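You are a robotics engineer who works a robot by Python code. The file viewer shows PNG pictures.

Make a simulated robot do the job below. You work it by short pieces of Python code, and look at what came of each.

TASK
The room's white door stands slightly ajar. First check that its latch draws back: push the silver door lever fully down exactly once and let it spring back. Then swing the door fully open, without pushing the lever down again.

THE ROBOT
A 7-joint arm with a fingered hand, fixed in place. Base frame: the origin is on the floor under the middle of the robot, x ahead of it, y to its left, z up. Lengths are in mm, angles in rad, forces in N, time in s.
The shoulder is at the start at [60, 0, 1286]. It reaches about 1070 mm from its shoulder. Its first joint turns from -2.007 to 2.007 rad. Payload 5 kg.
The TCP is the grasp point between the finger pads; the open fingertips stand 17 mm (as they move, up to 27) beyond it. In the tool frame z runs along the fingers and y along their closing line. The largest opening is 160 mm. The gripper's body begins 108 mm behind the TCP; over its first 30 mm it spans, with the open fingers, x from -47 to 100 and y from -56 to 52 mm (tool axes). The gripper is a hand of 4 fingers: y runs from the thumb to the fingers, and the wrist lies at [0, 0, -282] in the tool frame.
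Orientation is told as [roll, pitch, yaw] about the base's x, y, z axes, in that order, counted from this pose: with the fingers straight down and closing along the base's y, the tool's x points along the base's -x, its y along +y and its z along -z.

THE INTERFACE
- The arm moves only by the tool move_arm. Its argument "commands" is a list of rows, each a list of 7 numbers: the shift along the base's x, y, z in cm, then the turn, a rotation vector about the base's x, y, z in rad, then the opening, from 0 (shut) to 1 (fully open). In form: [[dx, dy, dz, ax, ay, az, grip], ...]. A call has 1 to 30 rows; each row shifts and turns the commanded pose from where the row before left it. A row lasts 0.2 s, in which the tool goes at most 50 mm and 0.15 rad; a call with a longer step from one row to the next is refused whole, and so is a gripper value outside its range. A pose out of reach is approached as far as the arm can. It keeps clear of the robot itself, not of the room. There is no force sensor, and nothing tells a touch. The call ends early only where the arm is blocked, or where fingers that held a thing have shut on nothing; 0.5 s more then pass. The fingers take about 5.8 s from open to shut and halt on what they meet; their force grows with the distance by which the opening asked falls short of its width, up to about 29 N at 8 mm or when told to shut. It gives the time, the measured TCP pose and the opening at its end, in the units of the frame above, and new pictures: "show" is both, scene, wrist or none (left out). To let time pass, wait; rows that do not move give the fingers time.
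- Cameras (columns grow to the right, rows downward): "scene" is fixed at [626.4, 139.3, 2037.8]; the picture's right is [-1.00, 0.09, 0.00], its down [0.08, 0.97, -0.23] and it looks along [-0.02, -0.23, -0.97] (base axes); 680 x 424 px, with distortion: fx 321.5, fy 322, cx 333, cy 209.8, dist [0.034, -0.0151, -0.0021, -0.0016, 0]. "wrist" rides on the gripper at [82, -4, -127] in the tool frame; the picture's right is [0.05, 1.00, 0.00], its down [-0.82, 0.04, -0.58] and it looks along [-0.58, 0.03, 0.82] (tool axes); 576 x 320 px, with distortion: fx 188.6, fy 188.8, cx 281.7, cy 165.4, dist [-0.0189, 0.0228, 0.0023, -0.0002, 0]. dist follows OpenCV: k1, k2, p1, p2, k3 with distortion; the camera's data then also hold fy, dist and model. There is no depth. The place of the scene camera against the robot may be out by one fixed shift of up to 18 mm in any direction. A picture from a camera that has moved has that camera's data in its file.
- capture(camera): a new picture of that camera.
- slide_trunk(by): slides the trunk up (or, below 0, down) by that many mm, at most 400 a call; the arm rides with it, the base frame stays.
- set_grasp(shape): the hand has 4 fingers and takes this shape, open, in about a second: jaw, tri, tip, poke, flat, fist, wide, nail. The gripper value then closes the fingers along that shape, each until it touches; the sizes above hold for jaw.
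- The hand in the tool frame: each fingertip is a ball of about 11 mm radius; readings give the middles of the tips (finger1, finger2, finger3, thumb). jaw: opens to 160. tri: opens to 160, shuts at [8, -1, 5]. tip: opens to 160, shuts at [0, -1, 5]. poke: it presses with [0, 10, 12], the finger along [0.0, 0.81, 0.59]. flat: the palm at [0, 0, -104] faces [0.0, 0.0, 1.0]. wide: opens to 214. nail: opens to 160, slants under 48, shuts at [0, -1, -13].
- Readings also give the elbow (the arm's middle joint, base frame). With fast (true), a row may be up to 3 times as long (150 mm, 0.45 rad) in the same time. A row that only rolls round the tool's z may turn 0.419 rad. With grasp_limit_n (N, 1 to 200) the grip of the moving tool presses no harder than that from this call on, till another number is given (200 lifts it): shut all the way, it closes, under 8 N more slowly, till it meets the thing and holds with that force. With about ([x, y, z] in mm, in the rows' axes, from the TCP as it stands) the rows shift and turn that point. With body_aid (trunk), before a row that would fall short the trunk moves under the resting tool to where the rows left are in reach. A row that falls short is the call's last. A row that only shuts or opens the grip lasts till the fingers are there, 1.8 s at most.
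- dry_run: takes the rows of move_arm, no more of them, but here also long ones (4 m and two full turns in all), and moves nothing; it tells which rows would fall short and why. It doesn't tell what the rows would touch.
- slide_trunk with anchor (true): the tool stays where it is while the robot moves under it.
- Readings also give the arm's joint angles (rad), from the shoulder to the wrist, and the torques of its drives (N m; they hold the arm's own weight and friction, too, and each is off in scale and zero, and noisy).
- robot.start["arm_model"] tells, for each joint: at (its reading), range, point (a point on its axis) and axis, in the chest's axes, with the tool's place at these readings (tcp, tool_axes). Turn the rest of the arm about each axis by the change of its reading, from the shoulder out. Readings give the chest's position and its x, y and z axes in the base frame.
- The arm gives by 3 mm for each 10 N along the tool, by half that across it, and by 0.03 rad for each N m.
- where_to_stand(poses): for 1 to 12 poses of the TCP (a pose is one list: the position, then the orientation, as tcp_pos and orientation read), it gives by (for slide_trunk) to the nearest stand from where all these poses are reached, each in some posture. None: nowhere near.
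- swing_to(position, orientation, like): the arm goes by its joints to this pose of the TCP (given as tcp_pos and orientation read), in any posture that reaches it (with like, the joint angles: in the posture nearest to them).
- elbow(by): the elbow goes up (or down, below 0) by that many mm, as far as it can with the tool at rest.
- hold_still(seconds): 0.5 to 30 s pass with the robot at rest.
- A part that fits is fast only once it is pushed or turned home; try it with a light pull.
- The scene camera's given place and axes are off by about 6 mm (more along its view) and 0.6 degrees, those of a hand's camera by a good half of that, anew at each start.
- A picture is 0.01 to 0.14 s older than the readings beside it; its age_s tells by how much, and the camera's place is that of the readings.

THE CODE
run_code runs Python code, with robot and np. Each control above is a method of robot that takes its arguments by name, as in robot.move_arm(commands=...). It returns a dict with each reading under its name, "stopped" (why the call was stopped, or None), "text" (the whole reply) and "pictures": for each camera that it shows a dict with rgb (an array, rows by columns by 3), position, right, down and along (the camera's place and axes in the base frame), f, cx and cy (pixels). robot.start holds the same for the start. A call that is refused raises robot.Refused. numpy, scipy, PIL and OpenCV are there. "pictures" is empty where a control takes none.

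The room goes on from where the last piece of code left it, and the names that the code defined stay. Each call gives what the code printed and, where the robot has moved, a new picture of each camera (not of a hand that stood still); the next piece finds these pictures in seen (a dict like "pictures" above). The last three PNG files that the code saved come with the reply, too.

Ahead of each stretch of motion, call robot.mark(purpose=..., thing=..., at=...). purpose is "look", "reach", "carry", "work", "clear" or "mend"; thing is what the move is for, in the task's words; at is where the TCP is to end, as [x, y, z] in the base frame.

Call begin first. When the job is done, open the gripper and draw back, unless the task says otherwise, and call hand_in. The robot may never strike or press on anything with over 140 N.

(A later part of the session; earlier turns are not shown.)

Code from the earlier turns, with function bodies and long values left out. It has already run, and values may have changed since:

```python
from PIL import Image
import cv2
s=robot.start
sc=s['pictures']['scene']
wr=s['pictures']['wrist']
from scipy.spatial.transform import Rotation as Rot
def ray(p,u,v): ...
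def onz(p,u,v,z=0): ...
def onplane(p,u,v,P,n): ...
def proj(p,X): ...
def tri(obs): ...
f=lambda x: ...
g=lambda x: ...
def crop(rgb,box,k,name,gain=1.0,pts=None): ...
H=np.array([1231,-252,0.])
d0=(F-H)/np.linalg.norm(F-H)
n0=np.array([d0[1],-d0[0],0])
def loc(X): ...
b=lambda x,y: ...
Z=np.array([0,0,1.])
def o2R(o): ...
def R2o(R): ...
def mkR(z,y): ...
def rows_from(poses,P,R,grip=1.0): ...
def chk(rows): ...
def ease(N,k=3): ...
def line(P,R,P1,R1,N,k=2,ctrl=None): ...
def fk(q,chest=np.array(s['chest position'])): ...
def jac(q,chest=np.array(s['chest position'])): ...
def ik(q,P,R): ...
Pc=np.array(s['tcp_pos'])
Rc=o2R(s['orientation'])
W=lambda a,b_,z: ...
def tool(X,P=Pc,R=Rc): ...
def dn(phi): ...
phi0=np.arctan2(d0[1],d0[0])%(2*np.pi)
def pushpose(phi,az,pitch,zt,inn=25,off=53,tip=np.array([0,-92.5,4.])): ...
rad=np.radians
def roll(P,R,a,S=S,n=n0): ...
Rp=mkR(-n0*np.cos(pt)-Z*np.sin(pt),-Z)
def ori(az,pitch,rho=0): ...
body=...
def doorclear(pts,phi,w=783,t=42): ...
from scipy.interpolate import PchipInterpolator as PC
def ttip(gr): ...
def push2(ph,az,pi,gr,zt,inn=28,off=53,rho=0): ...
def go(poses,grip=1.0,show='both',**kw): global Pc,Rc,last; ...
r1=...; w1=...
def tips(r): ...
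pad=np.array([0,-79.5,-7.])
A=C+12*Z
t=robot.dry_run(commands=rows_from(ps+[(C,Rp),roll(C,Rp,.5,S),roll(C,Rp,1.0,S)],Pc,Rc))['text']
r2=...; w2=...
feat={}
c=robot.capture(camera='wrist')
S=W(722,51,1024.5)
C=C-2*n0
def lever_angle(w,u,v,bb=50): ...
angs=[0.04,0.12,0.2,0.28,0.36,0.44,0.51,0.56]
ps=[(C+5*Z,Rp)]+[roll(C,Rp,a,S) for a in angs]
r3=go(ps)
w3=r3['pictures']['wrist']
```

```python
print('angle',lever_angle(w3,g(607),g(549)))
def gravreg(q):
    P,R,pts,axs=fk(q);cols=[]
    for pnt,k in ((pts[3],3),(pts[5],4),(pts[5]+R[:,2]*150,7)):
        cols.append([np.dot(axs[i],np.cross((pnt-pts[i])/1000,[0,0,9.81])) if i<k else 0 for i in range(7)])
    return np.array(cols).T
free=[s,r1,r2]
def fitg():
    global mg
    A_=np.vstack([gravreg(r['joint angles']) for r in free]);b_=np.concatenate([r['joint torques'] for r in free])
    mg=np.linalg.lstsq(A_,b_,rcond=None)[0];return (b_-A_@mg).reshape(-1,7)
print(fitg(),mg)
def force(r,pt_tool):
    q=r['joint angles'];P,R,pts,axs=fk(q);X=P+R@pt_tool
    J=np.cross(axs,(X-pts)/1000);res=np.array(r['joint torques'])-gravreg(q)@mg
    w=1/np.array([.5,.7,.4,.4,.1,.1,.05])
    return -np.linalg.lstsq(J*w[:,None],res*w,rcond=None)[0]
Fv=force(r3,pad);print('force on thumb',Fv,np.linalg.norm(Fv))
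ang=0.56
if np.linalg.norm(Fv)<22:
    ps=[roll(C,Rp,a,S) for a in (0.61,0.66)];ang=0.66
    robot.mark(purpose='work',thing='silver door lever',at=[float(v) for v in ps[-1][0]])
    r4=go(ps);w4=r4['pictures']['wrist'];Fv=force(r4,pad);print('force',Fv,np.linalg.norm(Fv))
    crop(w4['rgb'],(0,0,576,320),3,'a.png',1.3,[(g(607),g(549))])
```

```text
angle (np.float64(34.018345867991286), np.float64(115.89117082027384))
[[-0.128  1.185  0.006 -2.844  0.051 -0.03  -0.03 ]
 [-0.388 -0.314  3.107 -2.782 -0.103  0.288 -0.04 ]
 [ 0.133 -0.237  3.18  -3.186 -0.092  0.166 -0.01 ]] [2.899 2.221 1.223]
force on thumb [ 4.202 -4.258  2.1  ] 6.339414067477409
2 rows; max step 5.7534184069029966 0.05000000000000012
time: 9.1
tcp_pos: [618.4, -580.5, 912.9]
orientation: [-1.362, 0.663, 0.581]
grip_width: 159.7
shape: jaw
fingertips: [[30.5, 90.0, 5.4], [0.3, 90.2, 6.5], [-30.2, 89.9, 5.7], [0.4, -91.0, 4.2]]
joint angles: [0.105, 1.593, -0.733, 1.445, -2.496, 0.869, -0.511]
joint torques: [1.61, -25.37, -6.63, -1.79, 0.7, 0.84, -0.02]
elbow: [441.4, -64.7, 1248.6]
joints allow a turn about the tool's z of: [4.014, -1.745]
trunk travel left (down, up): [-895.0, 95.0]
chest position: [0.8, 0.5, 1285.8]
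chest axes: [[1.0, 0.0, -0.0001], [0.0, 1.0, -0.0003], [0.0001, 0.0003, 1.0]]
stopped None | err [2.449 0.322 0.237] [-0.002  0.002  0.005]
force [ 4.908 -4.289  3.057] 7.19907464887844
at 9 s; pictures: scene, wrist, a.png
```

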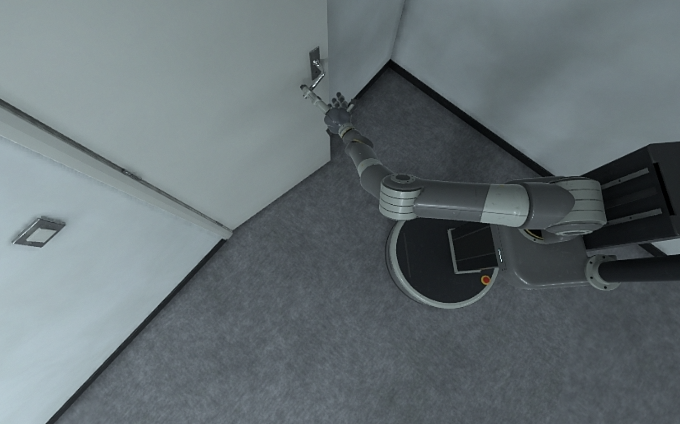

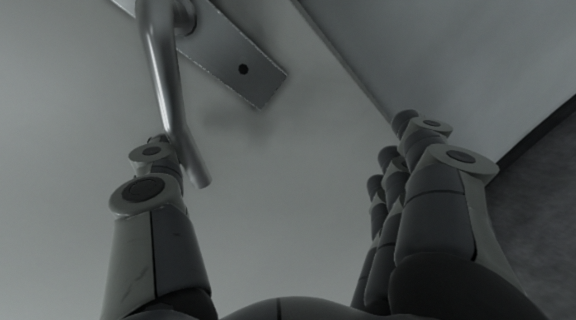

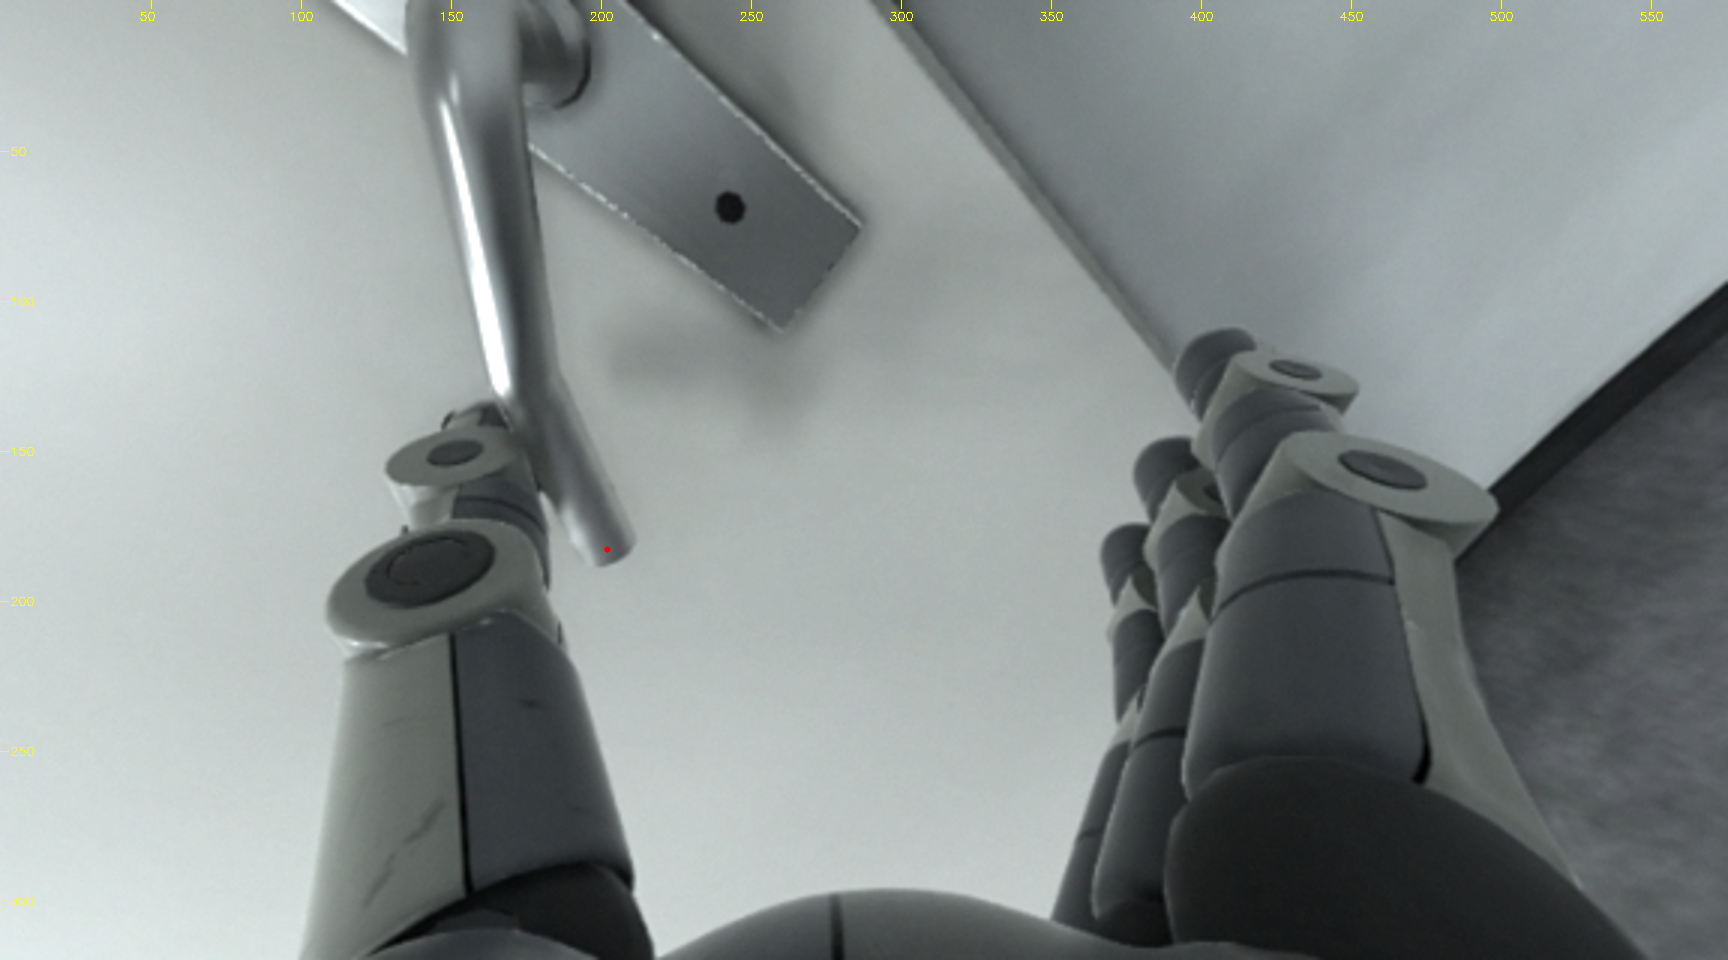

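```python
for k in range(3):
    ps=[roll(C,Rp,ang+a,S) for a in (0.06,0.12)];ang+=0.12
    robot.mark(purpose='work',thing='silver door lever',at=[float(v) for v in ps[-1][0]])
    r5=go(ps);w5=r5['pictures']['wrist'];Fv=force(r5,pad);print('ang',ang,'force',Fv,np.linalg.norm(Fv))
    if np.linalg.norm(Fv)>12 or r5['stopped'] or r5['fingertips'][3][1]<-94.5:break
crop(w5['rgb'],(0,0,576,320),3,'a.png',1.3,[(g(607),g(549))])
```

```text
2 rows; max step 6.903785641436792 0.060000000000000116
time: 9.9
tcp_pos: [607.8, -587.3, 911.7]
orientation: [-1.361, 0.777, 0.584]
grip_width: 158.7
shape: jaw
fingertips: [[30.5, 90.0, 5.4], [0.3, 90.2, 6.5], [-30.2, 89.9, 5.7], [-0.7, -95.4, 3.5]]
joint angles: [0.091, 1.628, -0.768, 1.442, -2.459, 0.86, -0.597]
joint torques: [2.27, -23.21, -6.19, 0.28, 0.91, 0.32, -0.06]
elbow: [441.1, -59.6, 1237.8]
joints allow a turn about the tool's z of: [4.189, -1.571]
trunk travel left (down, up): [-895.0, 95.0]
chest position: [0.8, 0.5, 1285.8]
chest axes: [[1.0, 0.0002, -0.0001], [-0.0002, 1.0, -0.0004], [0.0001, 0.0004, 1.0]]
stopped None | err [3.236 0.928 1.481] [ 0.002 -0.002  0.007]
ang 0.78 force [ 7.317 -4.776  4.725] 9.933377058856786
at 10 s; pictures: scene, wrist, a.png
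```

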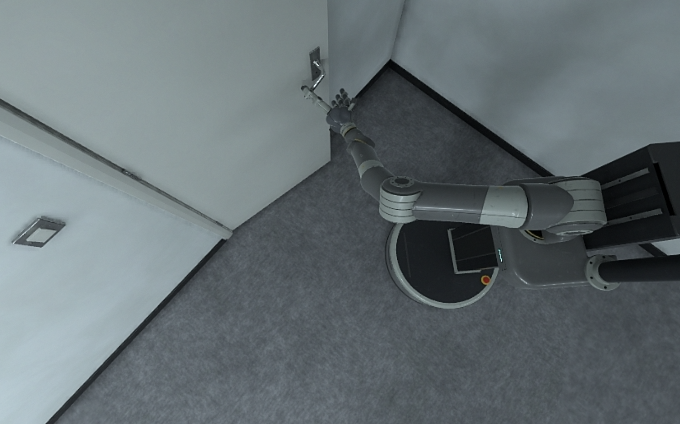

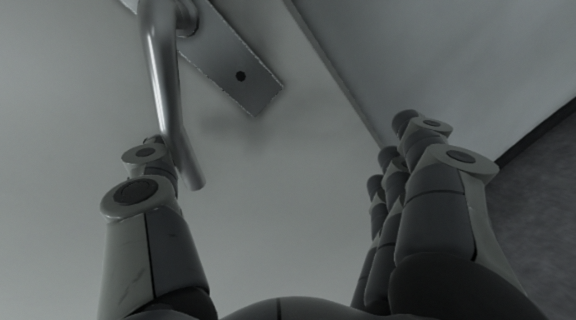

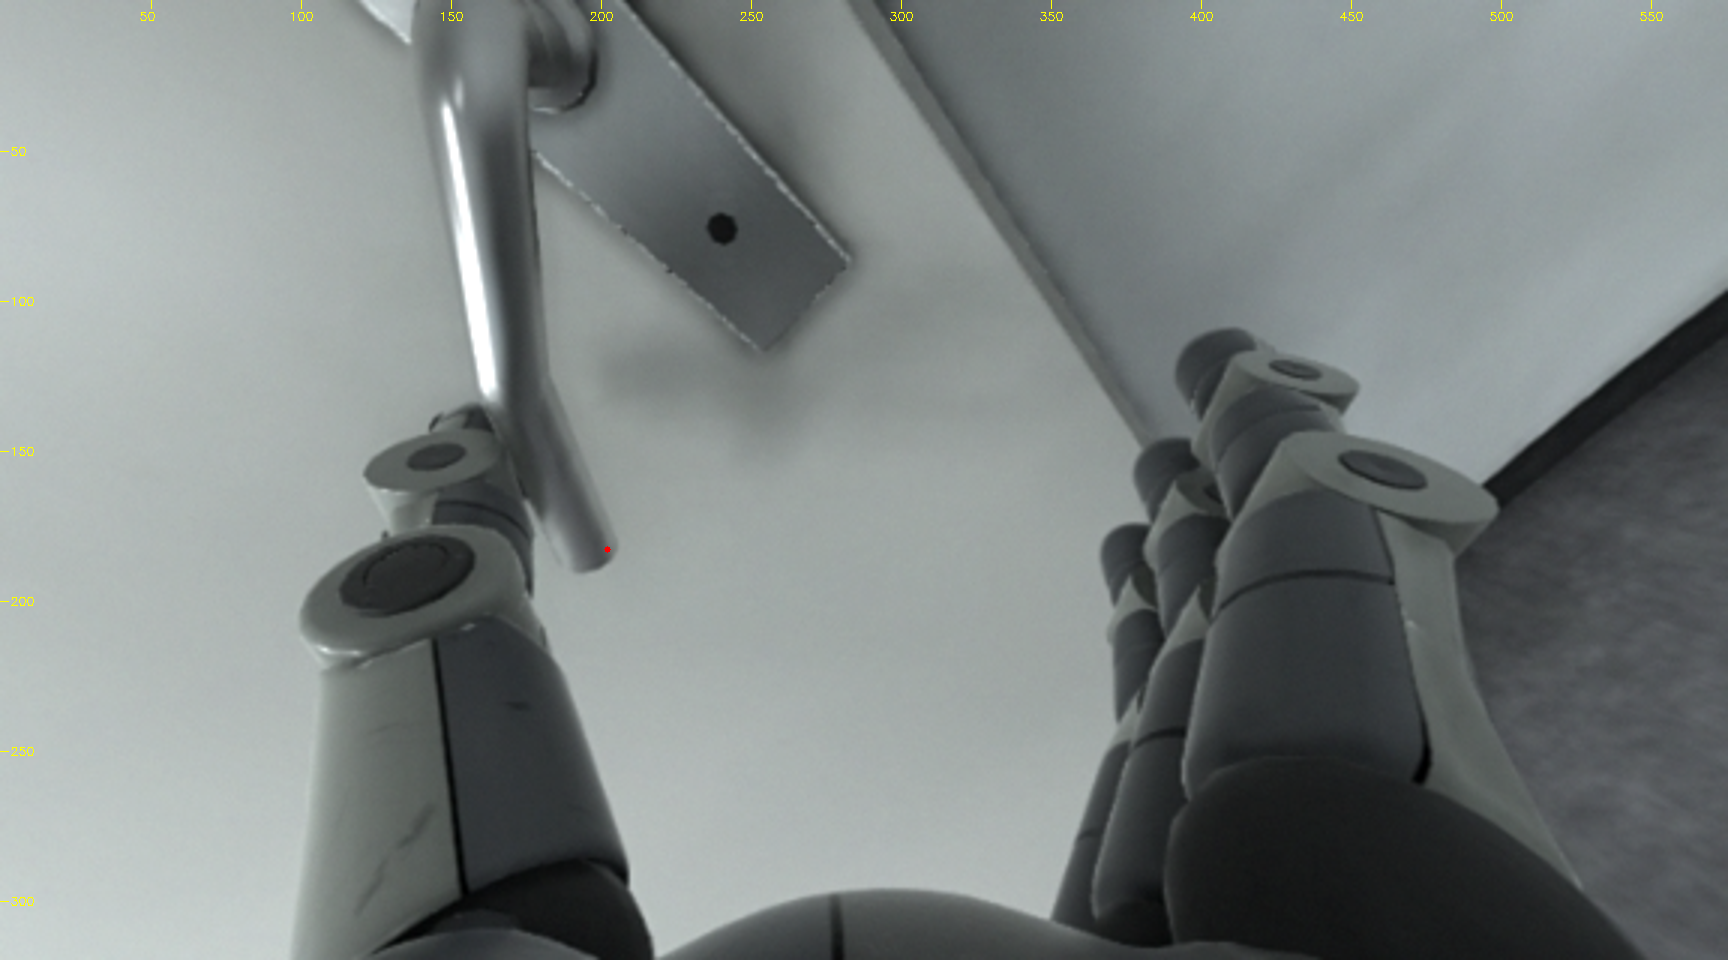

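```python
def rectify(w,bb,name=None,k=5):
    aa=np.arange(800,590,-1/k);zz=np.arange(1060,900,-1/k)
    A_,Z_=np.meshgrid(aa,zz);X=H+A_.reshape(-1,1)*d0+bb*n0+Z_.reshape(-1,1)*Z
    uv=proj(w,X).reshape(*A_.shape,2).astype(np.float32)
    return cv2.remap(w['rgb'],uv[...,0],uv[...,1],cv2.INTER_CUBIC)
print(lever_angle(w4,g(607),g(550)),lever_angle(w5,g(588),g(556)))
ps=[roll(C,Rp,ang+a,S) for a in (0.04,0.08)];ang+=0.08
robot.mark(purpose='work',thing='silver door lever',at=[float(v) for v in ps[-1][0]])
r6=go(ps);w6=r6['pictures']['wrist'];Fv=force(r6,pad);print('ang',ang,'force',Fv,np.linalg.norm(Fv))
crop(w6['rgb'],(0,0,576,320),3,'a.png',1.3,[(g(607),g(549))])
ims=[rectify(w,50,k=4) for w in (w3,w4,w5,w6)]
for im in ims:
    for a in (30,35,40,45,50):
        p0=(int((800-722)*4),int((1060-1024.5)*4));cv2.line(im,p0,(int(p0[0]+560*np.cos(rad(a))),int(p0[1]+560*np.sin(rad(a)))),(200,0,0),1)
Image.fromarray(np.clip(np.vstack([np.hstack(ims[:2]),np.hstack(ims[2:])])*1.3,0,255).astype(np.uint8)).save('b.png')
```

```text
(np.float64(39.29265514722551), np.float64(115.41816301479815)) (np.float64(41.859198899214114), np.float64(118.8882693111086))
2 rows; max step 4.602907337208705 0.03999999999999997
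time: 10.8
tcp_pos: [604.2, -590.3, 915.6]
orientation: [-1.369, 0.852, 0.581]
grip_width: 160.1
shape: jaw
fingertips: [[30.5, 90.0, 5.4], [0.3, 90.2, 6.5], [-30.2, 89.9, 5.7], [0.2, -97.3, 2.4]]
joint angles: [0.082, 1.649, -0.794, 1.438, -2.431, 0.855, -0.658]
joint torques: [5.14, -18.49, -5.0, 5.39, 1.29, -1.64, -0.17]
elbow: [438.5, -57.8, 1227.9]
joints allow a turn about the tool's z of: [4.189, -1.571]
trunk travel left (down, up): [-895.0, 95.0]
chest position: [0.8, 0.8, 1285.2]
chest axes: [[1.0, 0.0006, -0.0001], [-0.0006, 1.0, -0.0009], [0.0001, 0.0009, 1.0]]
stopped None | err [7.328 2.931 6.097] [ 0.    -0.009  0.01 ]
ang 0.86 force [11.826 -1.846 10.937] 16.214309265029378
at 11 s; pictures: scene, wrist, a.png, b.png
```

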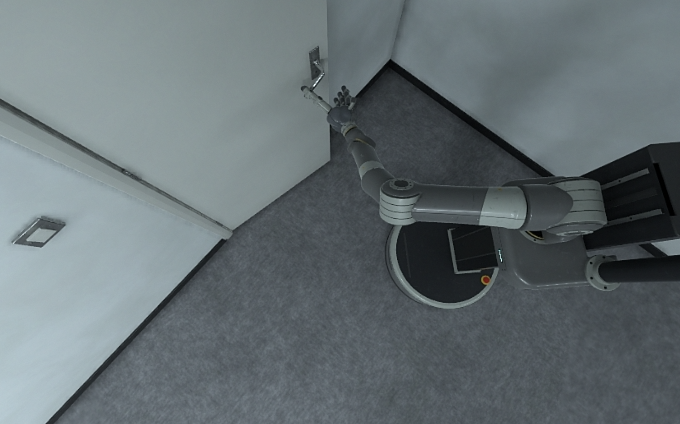

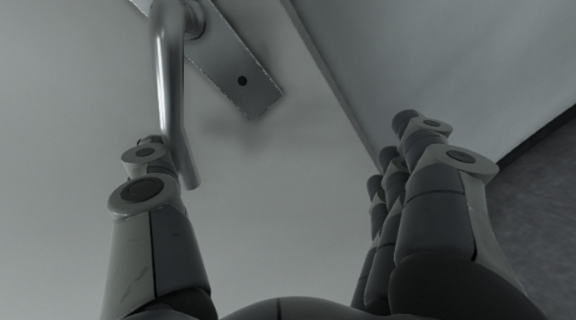

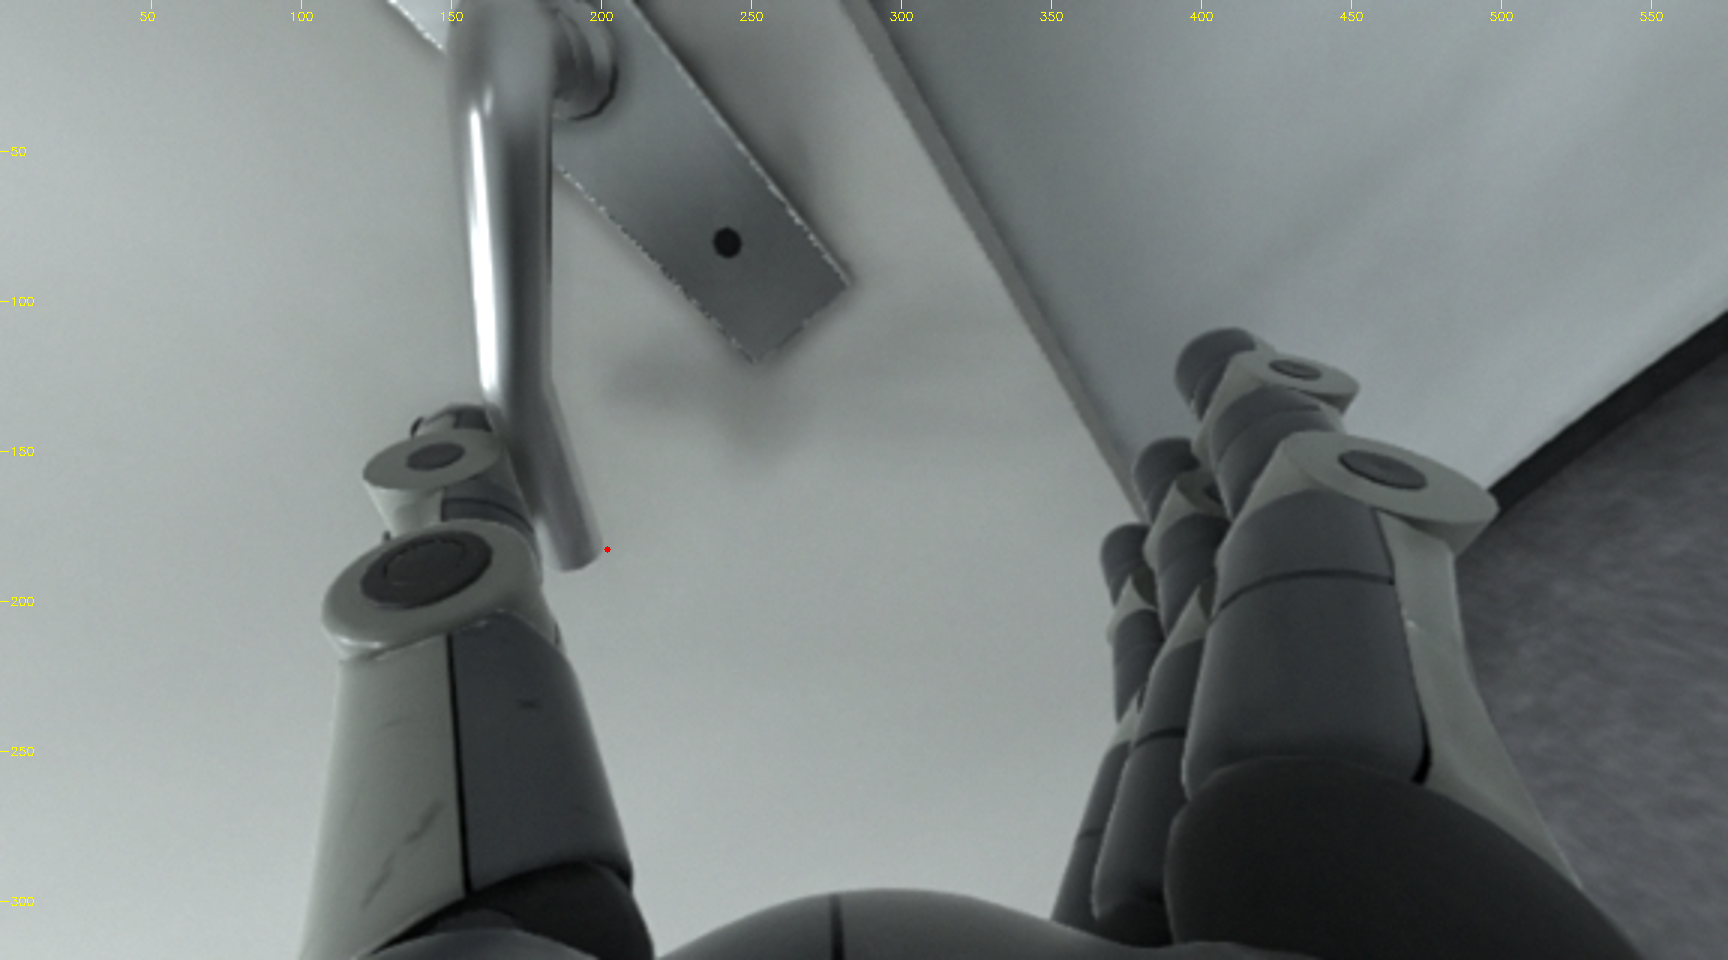

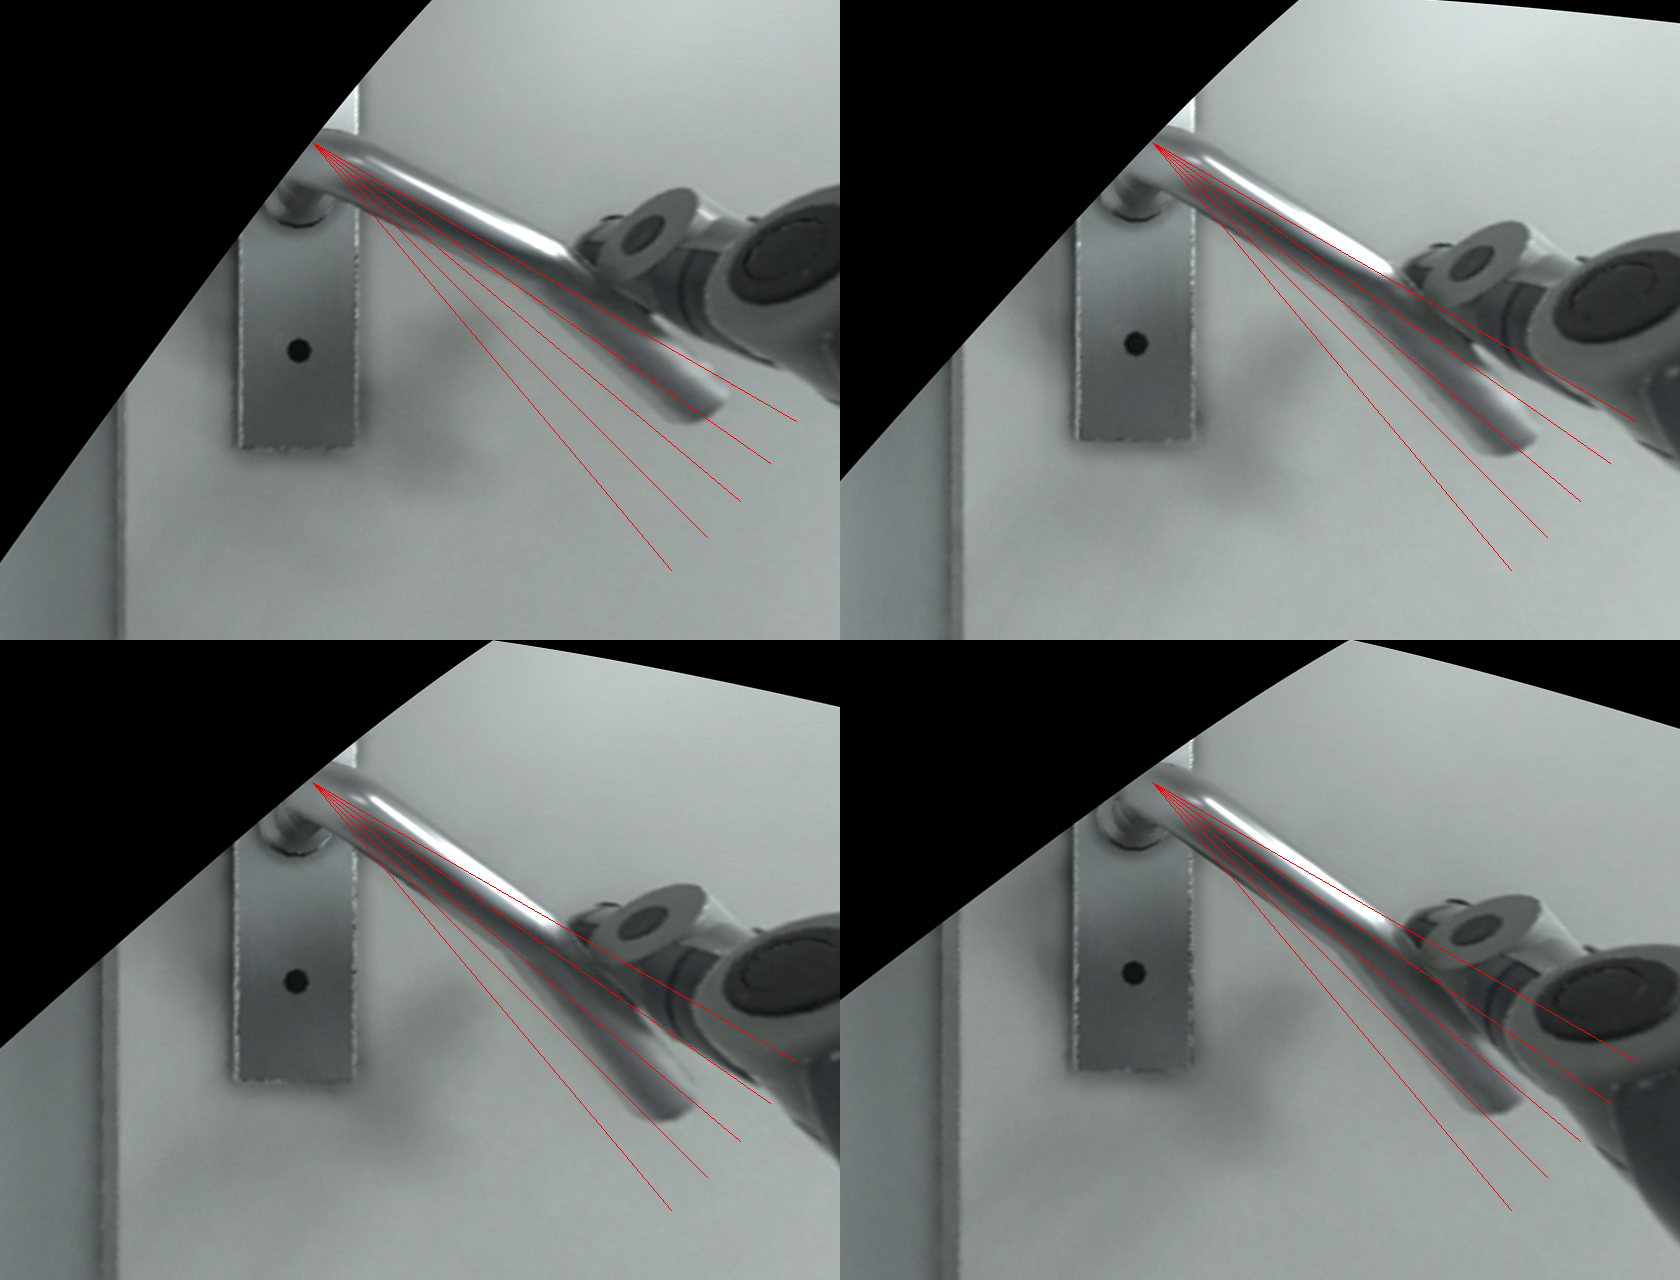

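```python
X,e=tri([(w1,277.8,22.1),(w2,g(814),g(60.5)),(w3,g(741),g(190)),(w4,g(730),g(207)),(w5,g(722),g(228.5))]);print('key',loc(X),e)
X,e=tri([(w1,301.7,41.8),(w2,g(929),g(153)),(w3,g(802),g(308)),(w4,g(782),g(332)),(w5,g(765),g(352))]);print('pbl',loc(X),e)
X,e=tri([(r3['pictures']['scene'],311.8,80.2),(w2,g(929),g(153)),(w3,g(802),g(308))]);print('pbl',loc(X),e)
X,e=tri([(r3['pictures']['scene'],315.9,72.2),(w2,g(814),g(60.5)),(w3,g(741),g(190))]);print('key',loc(X),e)
X,e=tri([(sc,f(826),f(401)),(wr,g(461),g(189)),(w3,g(1607),g(713))]);print('corner',loc(X),e, loc(onz(w3,g(1607),g(713),8)))
m=np.array([-np.sin(rad(44)),np.cos(rad(44)),0]);wd=np.array([-np.cos(rad(44)),-np.sin(rad(44)),0])
for bb in (0,-6):
  for w,u,v in ((w6,840,0),(w6,1130,520),(w5,848,0),(w5,1140,445),(w3,912,0),(w3,1212,325)):
    print('edge',loc(onplane(w,g(u),g(v),H+bb*n0,n0)))
for w,u,v in ((w6,871,0),(w6,1132,480)):
    X=onplane(w,g(u),g(v),H,m);print('architrave outer',(X-H)@wd,loc(X))
for w,u,v in ((w6,1500,520),(w6,1726,345),(w4,1500,520),(w4,1726,317)):
    X=onz(w,g(u),g(v),0);print('skirting',(X-H)@wd,(X-H)@m,loc(X))
crop(w6['rgb'],(250,0,400,190),6,'a.png',1.5)
im=np.hstack([x['rgb'][35:105,290:345] for x in (sc,r3['pictures']['scene'],r6['pictures']['scene'])]);crop(im,(0,0,165,70),10,'b.png',1.5)
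```

```text
key [721.636   5.937 968.787] [np.float64(2.3474140517594027), np.float64(1.2166984483951915), np.float64(1.1117042231658083), np.float64(0.20784919171054753), np.float64(1.0376601496119229)]
pbl [703.627  11.42  937.6  ] [np.float64(1.703307776231491), np.float64(1.4448207303352798), np.float64(0.9885597376563992), np.float64(0.3804166856779202), np.float64(0.7625906294139573)]
pbl [702.533   1.829 933.774] [np.float64(0.4147284926438633), np.float64(0.9536911183544454), np.float64(1.154423890038099)]
key [721.857   4.839 967.533] [np.float64(0.24436230634903053), np.float64(0.24079383603095686), np.float64(0.06662278363719157)]
corner [783.125  -4.613   8.625] [np.float64(10.242618896041169), np.float64(5.504233648562327), np.float64(5.415890939262859)] [783.726 -10.229   8.   ]
edge [780.944   0.    990.451]
edge [776.964   0.    758.286]
edge [781.894   0.    980.125]
edge [781.11    0.    785.208]
edge [782.362   0.    952.182]
edge [780.672   0.    795.42 ]
edge [782.205  -6.    990.201]
edge [778.092  -6.    750.355]
edge [783.192  -6.    979.702]
edge [782.382  -6.    778.38 ]
edge [783.897  -6.    951.052]
edge [782.151  -6.    789.109]
architrave outer 841.7174587066511 [ 826.363 -160.041  974.881]
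architrave outer 840.1172394953575 [ 824.792 -159.737  590.694]
skirting 1254.110971799187 -11.176897622362665 [1229.108 -249.426    0.   ]
skirting 1574.0535695337753 -24.128402402900992 [1540.751 -322.974    0.   ]
skirting 1028.186427708295 -11.148327716737992 [1007.31  -206.441    0.   ]
skirting 1317.3439113361335 -23.798896592878393 [1288.787 -273.84     0.   ]
at 11 s; pictures: a.png, b.png
```

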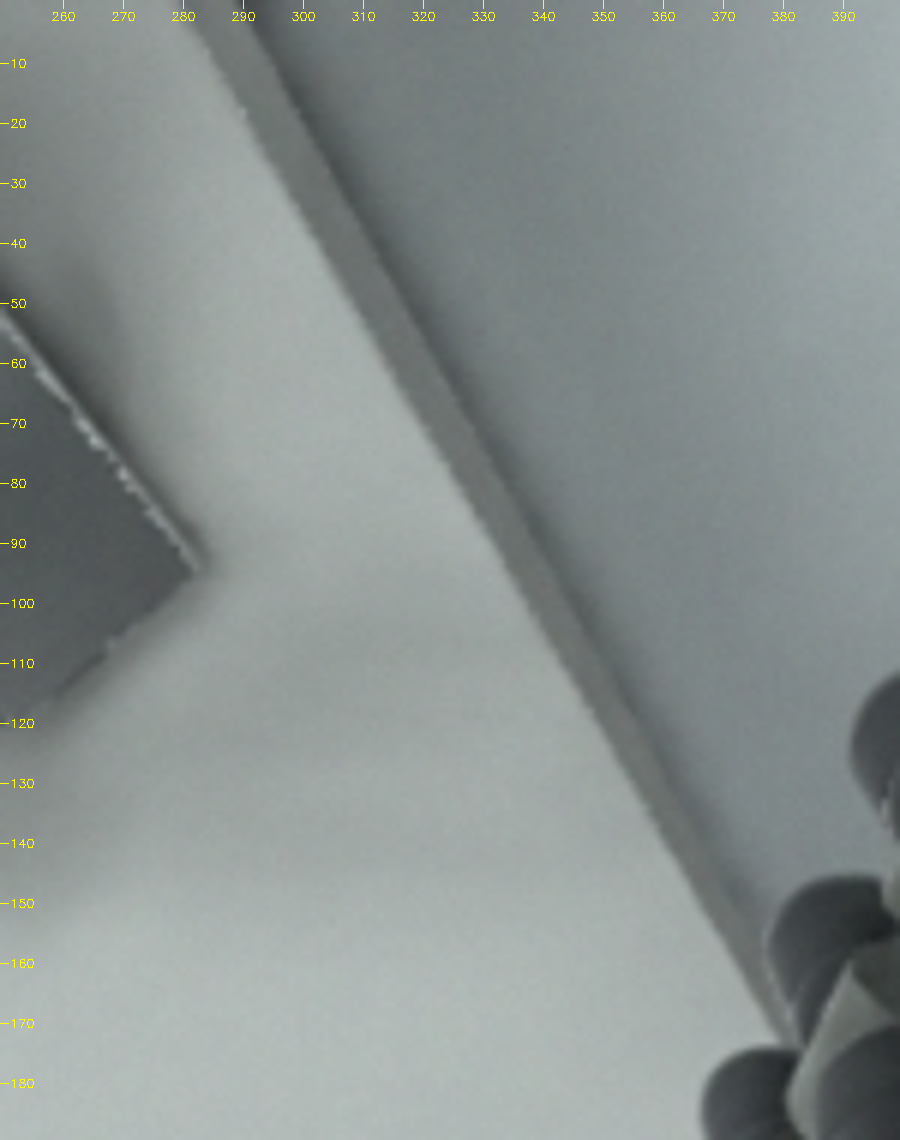

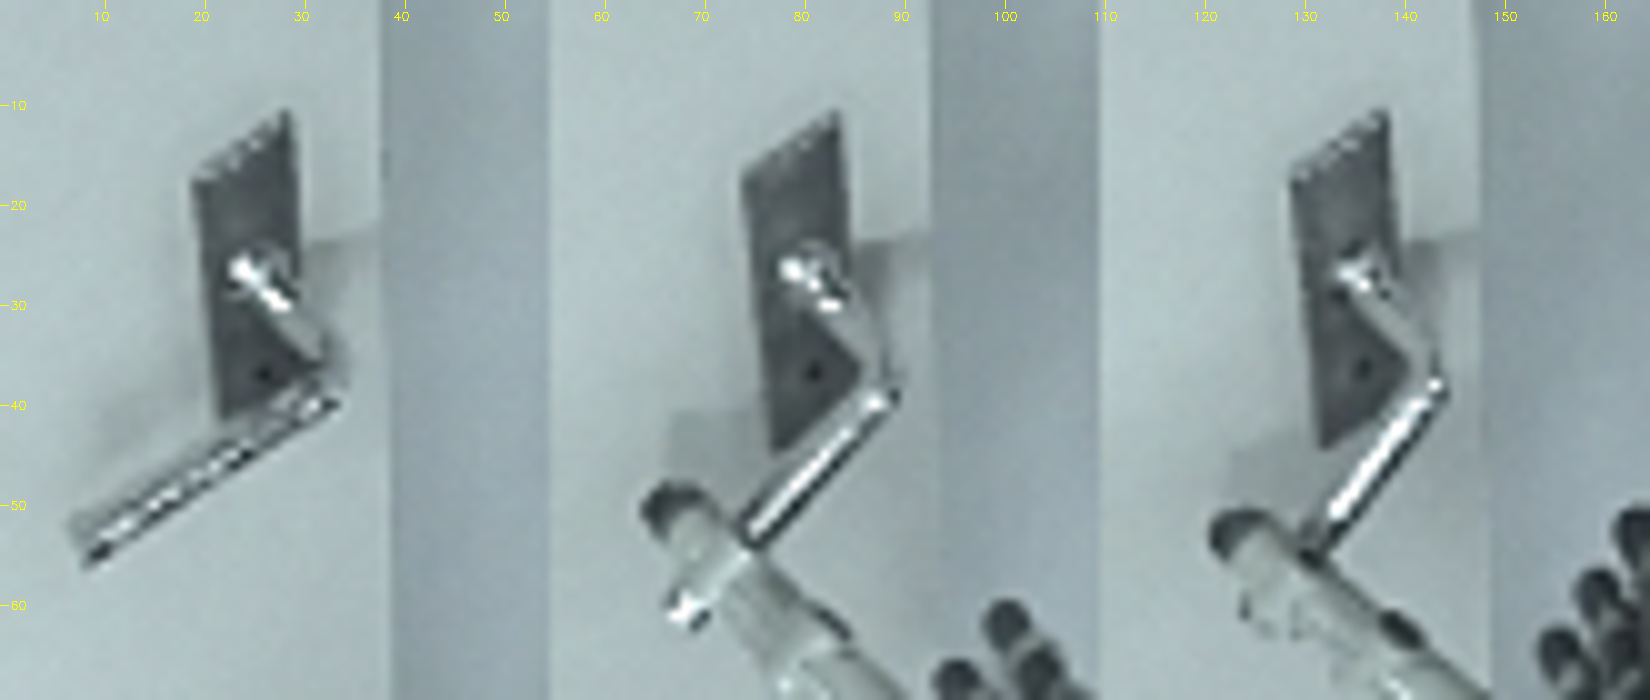

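```python
ps=[roll(C,Rp,a,S) for a in (0.78,0.65,0.51,0.37,0.23,0.09)]
for a,db,dz in ((-0.05,2,2),(-0.17,18,10),(-0.27,42,20),(-0.33,58,28)):
    p,r=roll(C,Rp,max(a,-0.05),S)
    r=Rot.from_rotvec(n0*a).as_matrix()@Rp
    ps.append((p+db*n0+dz*Z,r))
for p,r in ps[-5:]: print(loc(p+r@pad),loc(p+r@np.array([0,90,6.])))
t=robot.dry_run(commands=rows_from(ps,Pc,Rc))['text'];print(t)
if t.startswith('every'):
    robot.mark(purpose='clear',thing='silver door lever',at=[float(v) for v in ps[-1][0]])
    r7=go(ps);w7=r7['pictures']['wrist'];free.append(r7)
    crop(w7['rgb'],(0,0,576,320),3,'a.png',1.3,proj(w7,[feat['tip'],feat['bend']]))
    im=np.hstack([x['rgb'][35:105,290:345] for x in (sc,r7['pictures']['scene'])]);crop(im,(0,0,110,70),10,'b.png',1.5)
```

```text
[ 631.69    50.    1023.881] [646.835  72.525 856.064]
[ 632.487   52.    1038.489] [624.066  74.525 870.2  ]
[ 641.93    68.    1045.446] [613.423  90.525 879.376]
[ 649.658   92.    1053.718] [604.714 114.525 891.323]
[ 654.198  108.    1060.313] [599.597 130.525 900.906]
every row is in reach
fingertips at the last pose, as now bent (base frame): [[633.0, -486.0, 892.0], [657.0, -471.0, 901.0], [681.0, -455.0, 911.0], [626.0, -532.0, 1075.0]]
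10 rows; max step 25.999999999999975 0.14000000000000004
time: 13.3
tcp_pos: [639.5, -498.7, 985.9]
orientation: [-1.358, -0.33, 0.58]
grip_width: 160.1
shape: jaw
fingertips: [[30.5, 90.0, 5.4], [0.3, 90.2, 6.5], [-30.2, 89.9, 5.7], [-0.1, -93.5, 4.0]]
joint angles: [-0.096, 1.424, -0.826, 1.78, -2.876, 0.963, 0.778]
joint torques: [-0.56, -25.23, -7.93, -4.09, 0.84, 1.47, -0.08]
elbow: [449.1, 9.5, 1311.7]
joints allow a turn about the tool's z of: [2.269, -4.363]
trunk travel left (down, up): [-895.0, 95.0]
chest position: [0.2, 0.2, 1283.0]
chest axes: [[1.0, -0.0001, -0.0003], [0.0001, 1.0, -0.0001], [0.0003, 0.0001, 1.0]]
stopped None | err [-0.445 -2.671  0.53 ] [0.003 0.002 0.004]
at 13 s; pictures: scene, wrist, a.png, b.png
```

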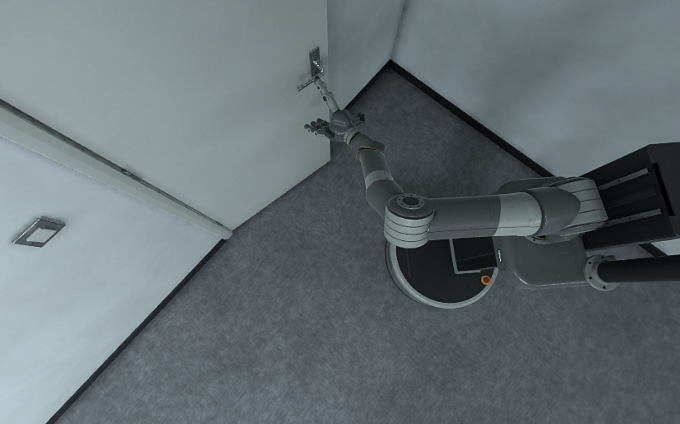

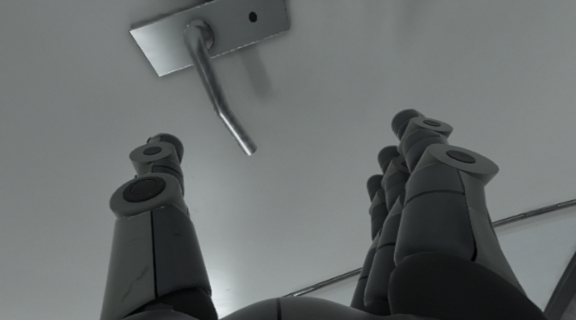

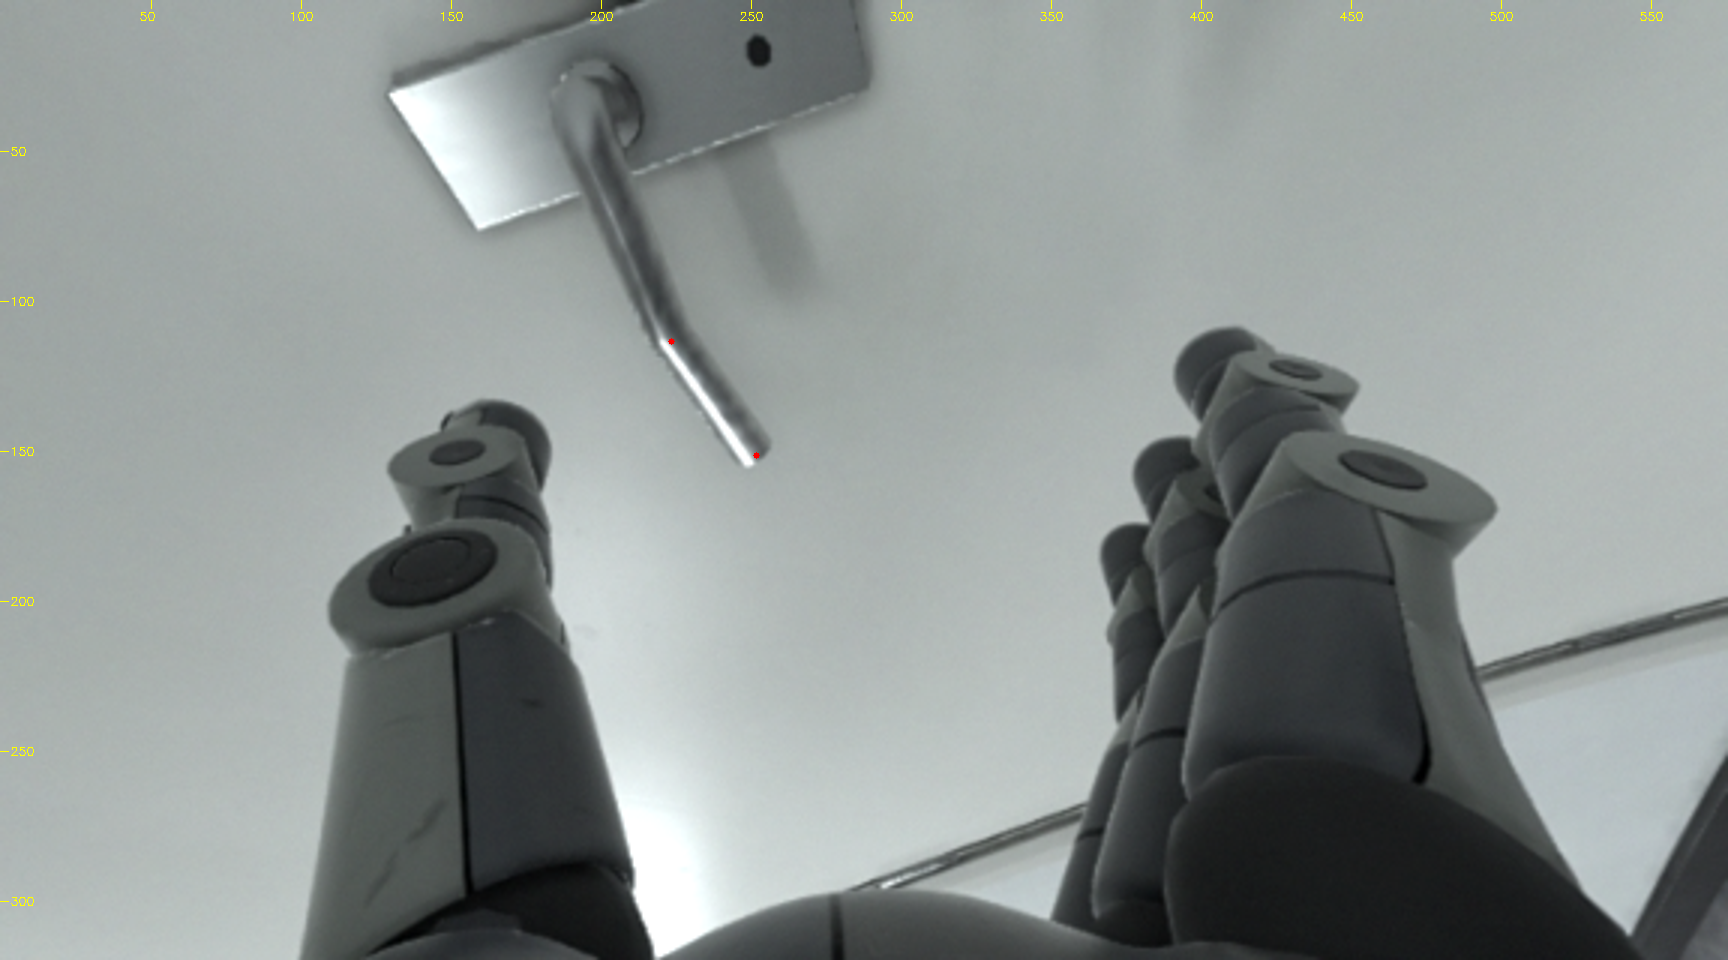

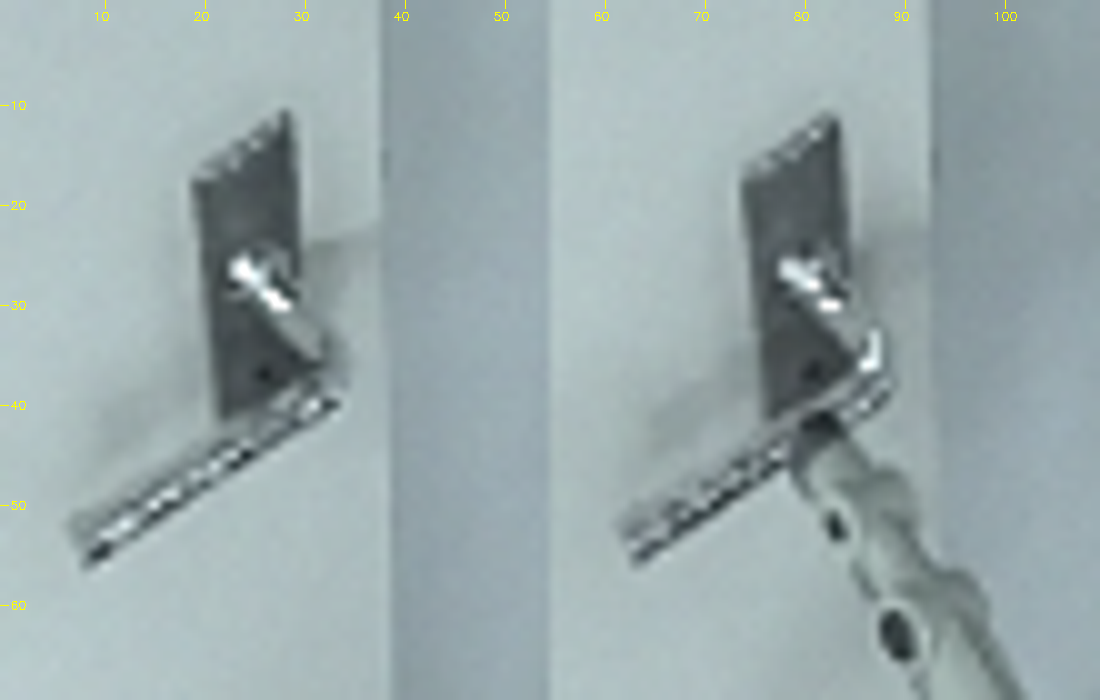

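```python
def finger_chain(sign,gr):
    tip=np.array([ (11 if sign>0 else 12.5)+80*gr, 5.]);a3=rad(-54+63*gr)
    dj=tip-26*np.array([np.sin(a3),np.cos(a3)]);b0=np.array([44,-104.]);L1,L2=53,42
    v=dj-b0;D=min(np.linalg.norm(v),L1+L2-1e-3);al=np.arctan2(v[0],v[1])+np.arccos((L1**2+D*D-L2**2)/(2*L1*D))
    mj=b0+L1*np.array([np.sin(al),np.cos(al)])
    pts=np.vstack([np.linspace(b0,mj,8),np.linspace(mj,dj,8),np.linspace(dj,tip,8)]);pts[:,0]*=sign;return pts
def parts(gr):
    th=np.c_[np.zeros(24),finger_chain(-1,gr)];fi=np.vstack([np.c_[np.full(24,x),finger_chain(1,gr)] for x in (-30,0,30)]);return th,fi
levpts=np.vstack([np.linspace(W(722,0,1024),W(722,51,1024),6),np.linspace(W(722,51,1024),W(604,49,1019),14)])
def clear(p,r,gr,phi=phi0):
    th,fi=parts(gr);T=p+th@r.T;Fi=p+fi@r.T;B=p+body@r.T;al=np.vstack([T,Fi,B])
    return np.array([doorclear(T,phi).min()-11.5,doorclear(Fi,phi).min()-11.5,doorclear(B,phi).min(),((al-H)@m).min()-11.5,np.linalg.norm(al[:,None]-levpts,axis=2).min()-19]).round()
qn=np.array(r7['joint angles']);zt=1175
Ph,Rh=push2(np.degrees(phi0),5,22,.75,zt,inn=-28,off=62)
qh,e=ik([1.1,0.95,0,1.1,-1.7,-1.2,0.15],Ph,Rh);print(Ph,qh,e)
def azp(r):
    z=r[:,2];az=np.degrees(np.arctan2(z[1],z[0]));pi=-np.degrees(np.arcsin(z[2]));return np.array([az,pi,np.degrees(Rot.from_matrix(ori(az,pi).T@r).as_rotvec()[2])])
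for t in np.linspace(0,1,11):
    p,r,_,_=fk(qn+(qh-qn)*t);print(round(t,1),loc(p).round(),azp(r).round(),clear(p,r,1-.25*t))
```

```text
[ 574.654 -674.266 1176.611] [ 1.273  1.145  0.122  0.86  -1.559 -1.35   0.067] 2.1090371611869433e-05
0.0 [630. 115. 991.] [-53.  11. -71.] [ 79. 118. 207. 203.  49.]
0.1 [688. 101. 935.] [-63.  20. -71.] [ 58. 104. 173. 194.   2.]
0.2 [730.  99. 884.] [-71.  31. -70.] [ 49. 105. 147. 195.  61.]
0.3 [752. 104. 843.] [-75.  42. -68.] [ 51. 113. 127. 199.  77.]
0.4 [755. 107. 817.] [-74.  53. -62.] [ 54. 119. 108. 200.  74.]
0.5 [744. 103. 814.] [-62.  62. -47.] [ 45. 117.  87. 193.  55.]
0.6 [727.  88. 837.] [-36.  65. -20.] [ 24. 104.  62. 173.  36.]
0.7 [714.  64. 889.] [-13.  59.   2.] [ -3.  83.  34. 143.   7.]
0.8 [715.  36. 967.] [-2. 48.  9.] [-30.  61.   9. 111.  16.]
0.9 [ 737.   12. 1065.] [ 3. 35.  8.] [-6. 47. 28. 86. 20.]
1.0 [ 780.    4. 1177.] [ 5. 22. -0.] [ 23.  48.  80.  81. 109.]
at 13 s; pictures: none, as the robot has not moved
```

```python
chest=np.array(r7['chest position'])
def spline(ts,vals,tt):
    f_=PC(ts,np.array(vals,float));return f_(tt)
def sim(q,ps,p0,r0,verbose=False):
    out=[]
    for p,r in ps:
        for pp,rr in line(p0,r0,p,r,3,0): q,e=ik(q,pp,rr)
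        p0,r0=p,r;out.append(np.r_[q,e])
    return np.array(out)
def mkpath(p1,p2,N=18):
    V=spline([0,.35,.68,1],[[*loc(Pc),*azp(Rc)],[690,125,1090,-50,p1,-45],[762,82,1160,-27,p2,-15],[*loc(Ph),5,22,0]],ease(N,2))
    return [(W(*v[:3]),ori(*v[3:])) for v in V]
for p1,p2 in ((20,22),(27,30),(33,34),(38,38),(44,40),(48,45)):
    ps=mkpath(p1,p2);Q=sim(qn,ps,Pc,Rc)
    print(p1,p2,'max dq',np.abs(np.diff(Q[:,:7],axis=0)).max(0),'q5 min',Q[2:,4].min(),'err',Q[:,7].max().round(3),'end',Q[-1,:7])
    print('   ',robot.dry_run(commands=rows_from(ps,Pc,Rc))['text'].split('\n')[0][:160])
```

```text
20 22 max dq [0.21  1.375 1.005 0.235 0.    0.32  1.542] q5 min -2.86234 err 0.746 end [ 1.067  1.991 -2.566  0.881 -2.862  2.007  2.87 ]
    would fall short: row 2, 3, 4, 5, 6, 7, 8, 9, 10, 11, 12, 13, 14, 15, 16, 17, 18 (row 2: joint 5 at its end (1 is at the shoulder); short by 15.0 mm and 0.052 r
27 30 max dq [0.449 0.246 0.493 0.209 0.162 0.24  0.37 ] q5 min -2.86234 err 0.289 end [ 1.519  1.256  0.773  0.86  -2.295 -1.113  0.174]
    would fall short: row 1, 2, 3, 4, 5, 6, 7, 8, 9, 10, 11, 12, 13, 14, 15, 16, 17, 18 (row 1: joint 5 at its end (1 is at the shoulder); short by 4.0 mm and 0.017
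33 34 max dq [0.536 0.319 0.599 0.201 0.038 0.234 0.497] q5 min -2.86234 err 0.237 end [ 1.6    1.36   1.076  0.86  -2.685 -1.059  0.307]
    would fall short: row 1, 2, 3, 4, 5, 6, 7, 8, 9, 10, 11, 12, 13, 14, 15, 16, 17, 18 (row 1: joint 5 at its end (1 is at the shoulder); short by 5.0 mm and 0.035
38 38 max dq [0.476 0.359 0.538 0.192 0.089 0.217 0.531] q5 min -2.86234 err 0.19 end [ 1.6    1.36   1.076  0.86  -2.685 -1.059  0.307]
    would fall short: row 1, 2, 3, 4, 5, 6, 7, 8, 9, 10, 11, 12, 13, 14, 15, 16, 17, 18 (row 1: joint 5 at its end (1 is at the shoulder); short by 6.0 mm and 0.035
44 40 max dq [0.626 0.32  0.712 0.191 0.177 0.214 0.671] q5 min -2.86234 err 0.195 end [ 1.558  1.297  0.903  0.86  -2.459 -1.083  0.225]
    would fall short: row 1, 2, 3, 4, 5, 6, 7, 8, 9, 10, 11, 12, 13, 14, 15, 16, 17, 18 (row 1: joint 5 at its end (1 is at the shoulder); short by 6.0 mm and 0.052
48 45 max dq [0.638 0.29  0.724 0.177 0.225 0.276 0.673] q5 min -2.86234 err 0.196 end [ 1.432  1.194  0.521  0.86  -1.994 -1.19   0.105]
    would fall short: row 1, 2, 3, 4, 5, 6, 7, 8, 9, 10, 11, 12, 13, 14, 15, 16, 17, 18 (row 1: joint 5 at its end (1 is at the shoulder); short by 6.0 mm and 0.052
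at 13 s; pictures: scene, wrist
```

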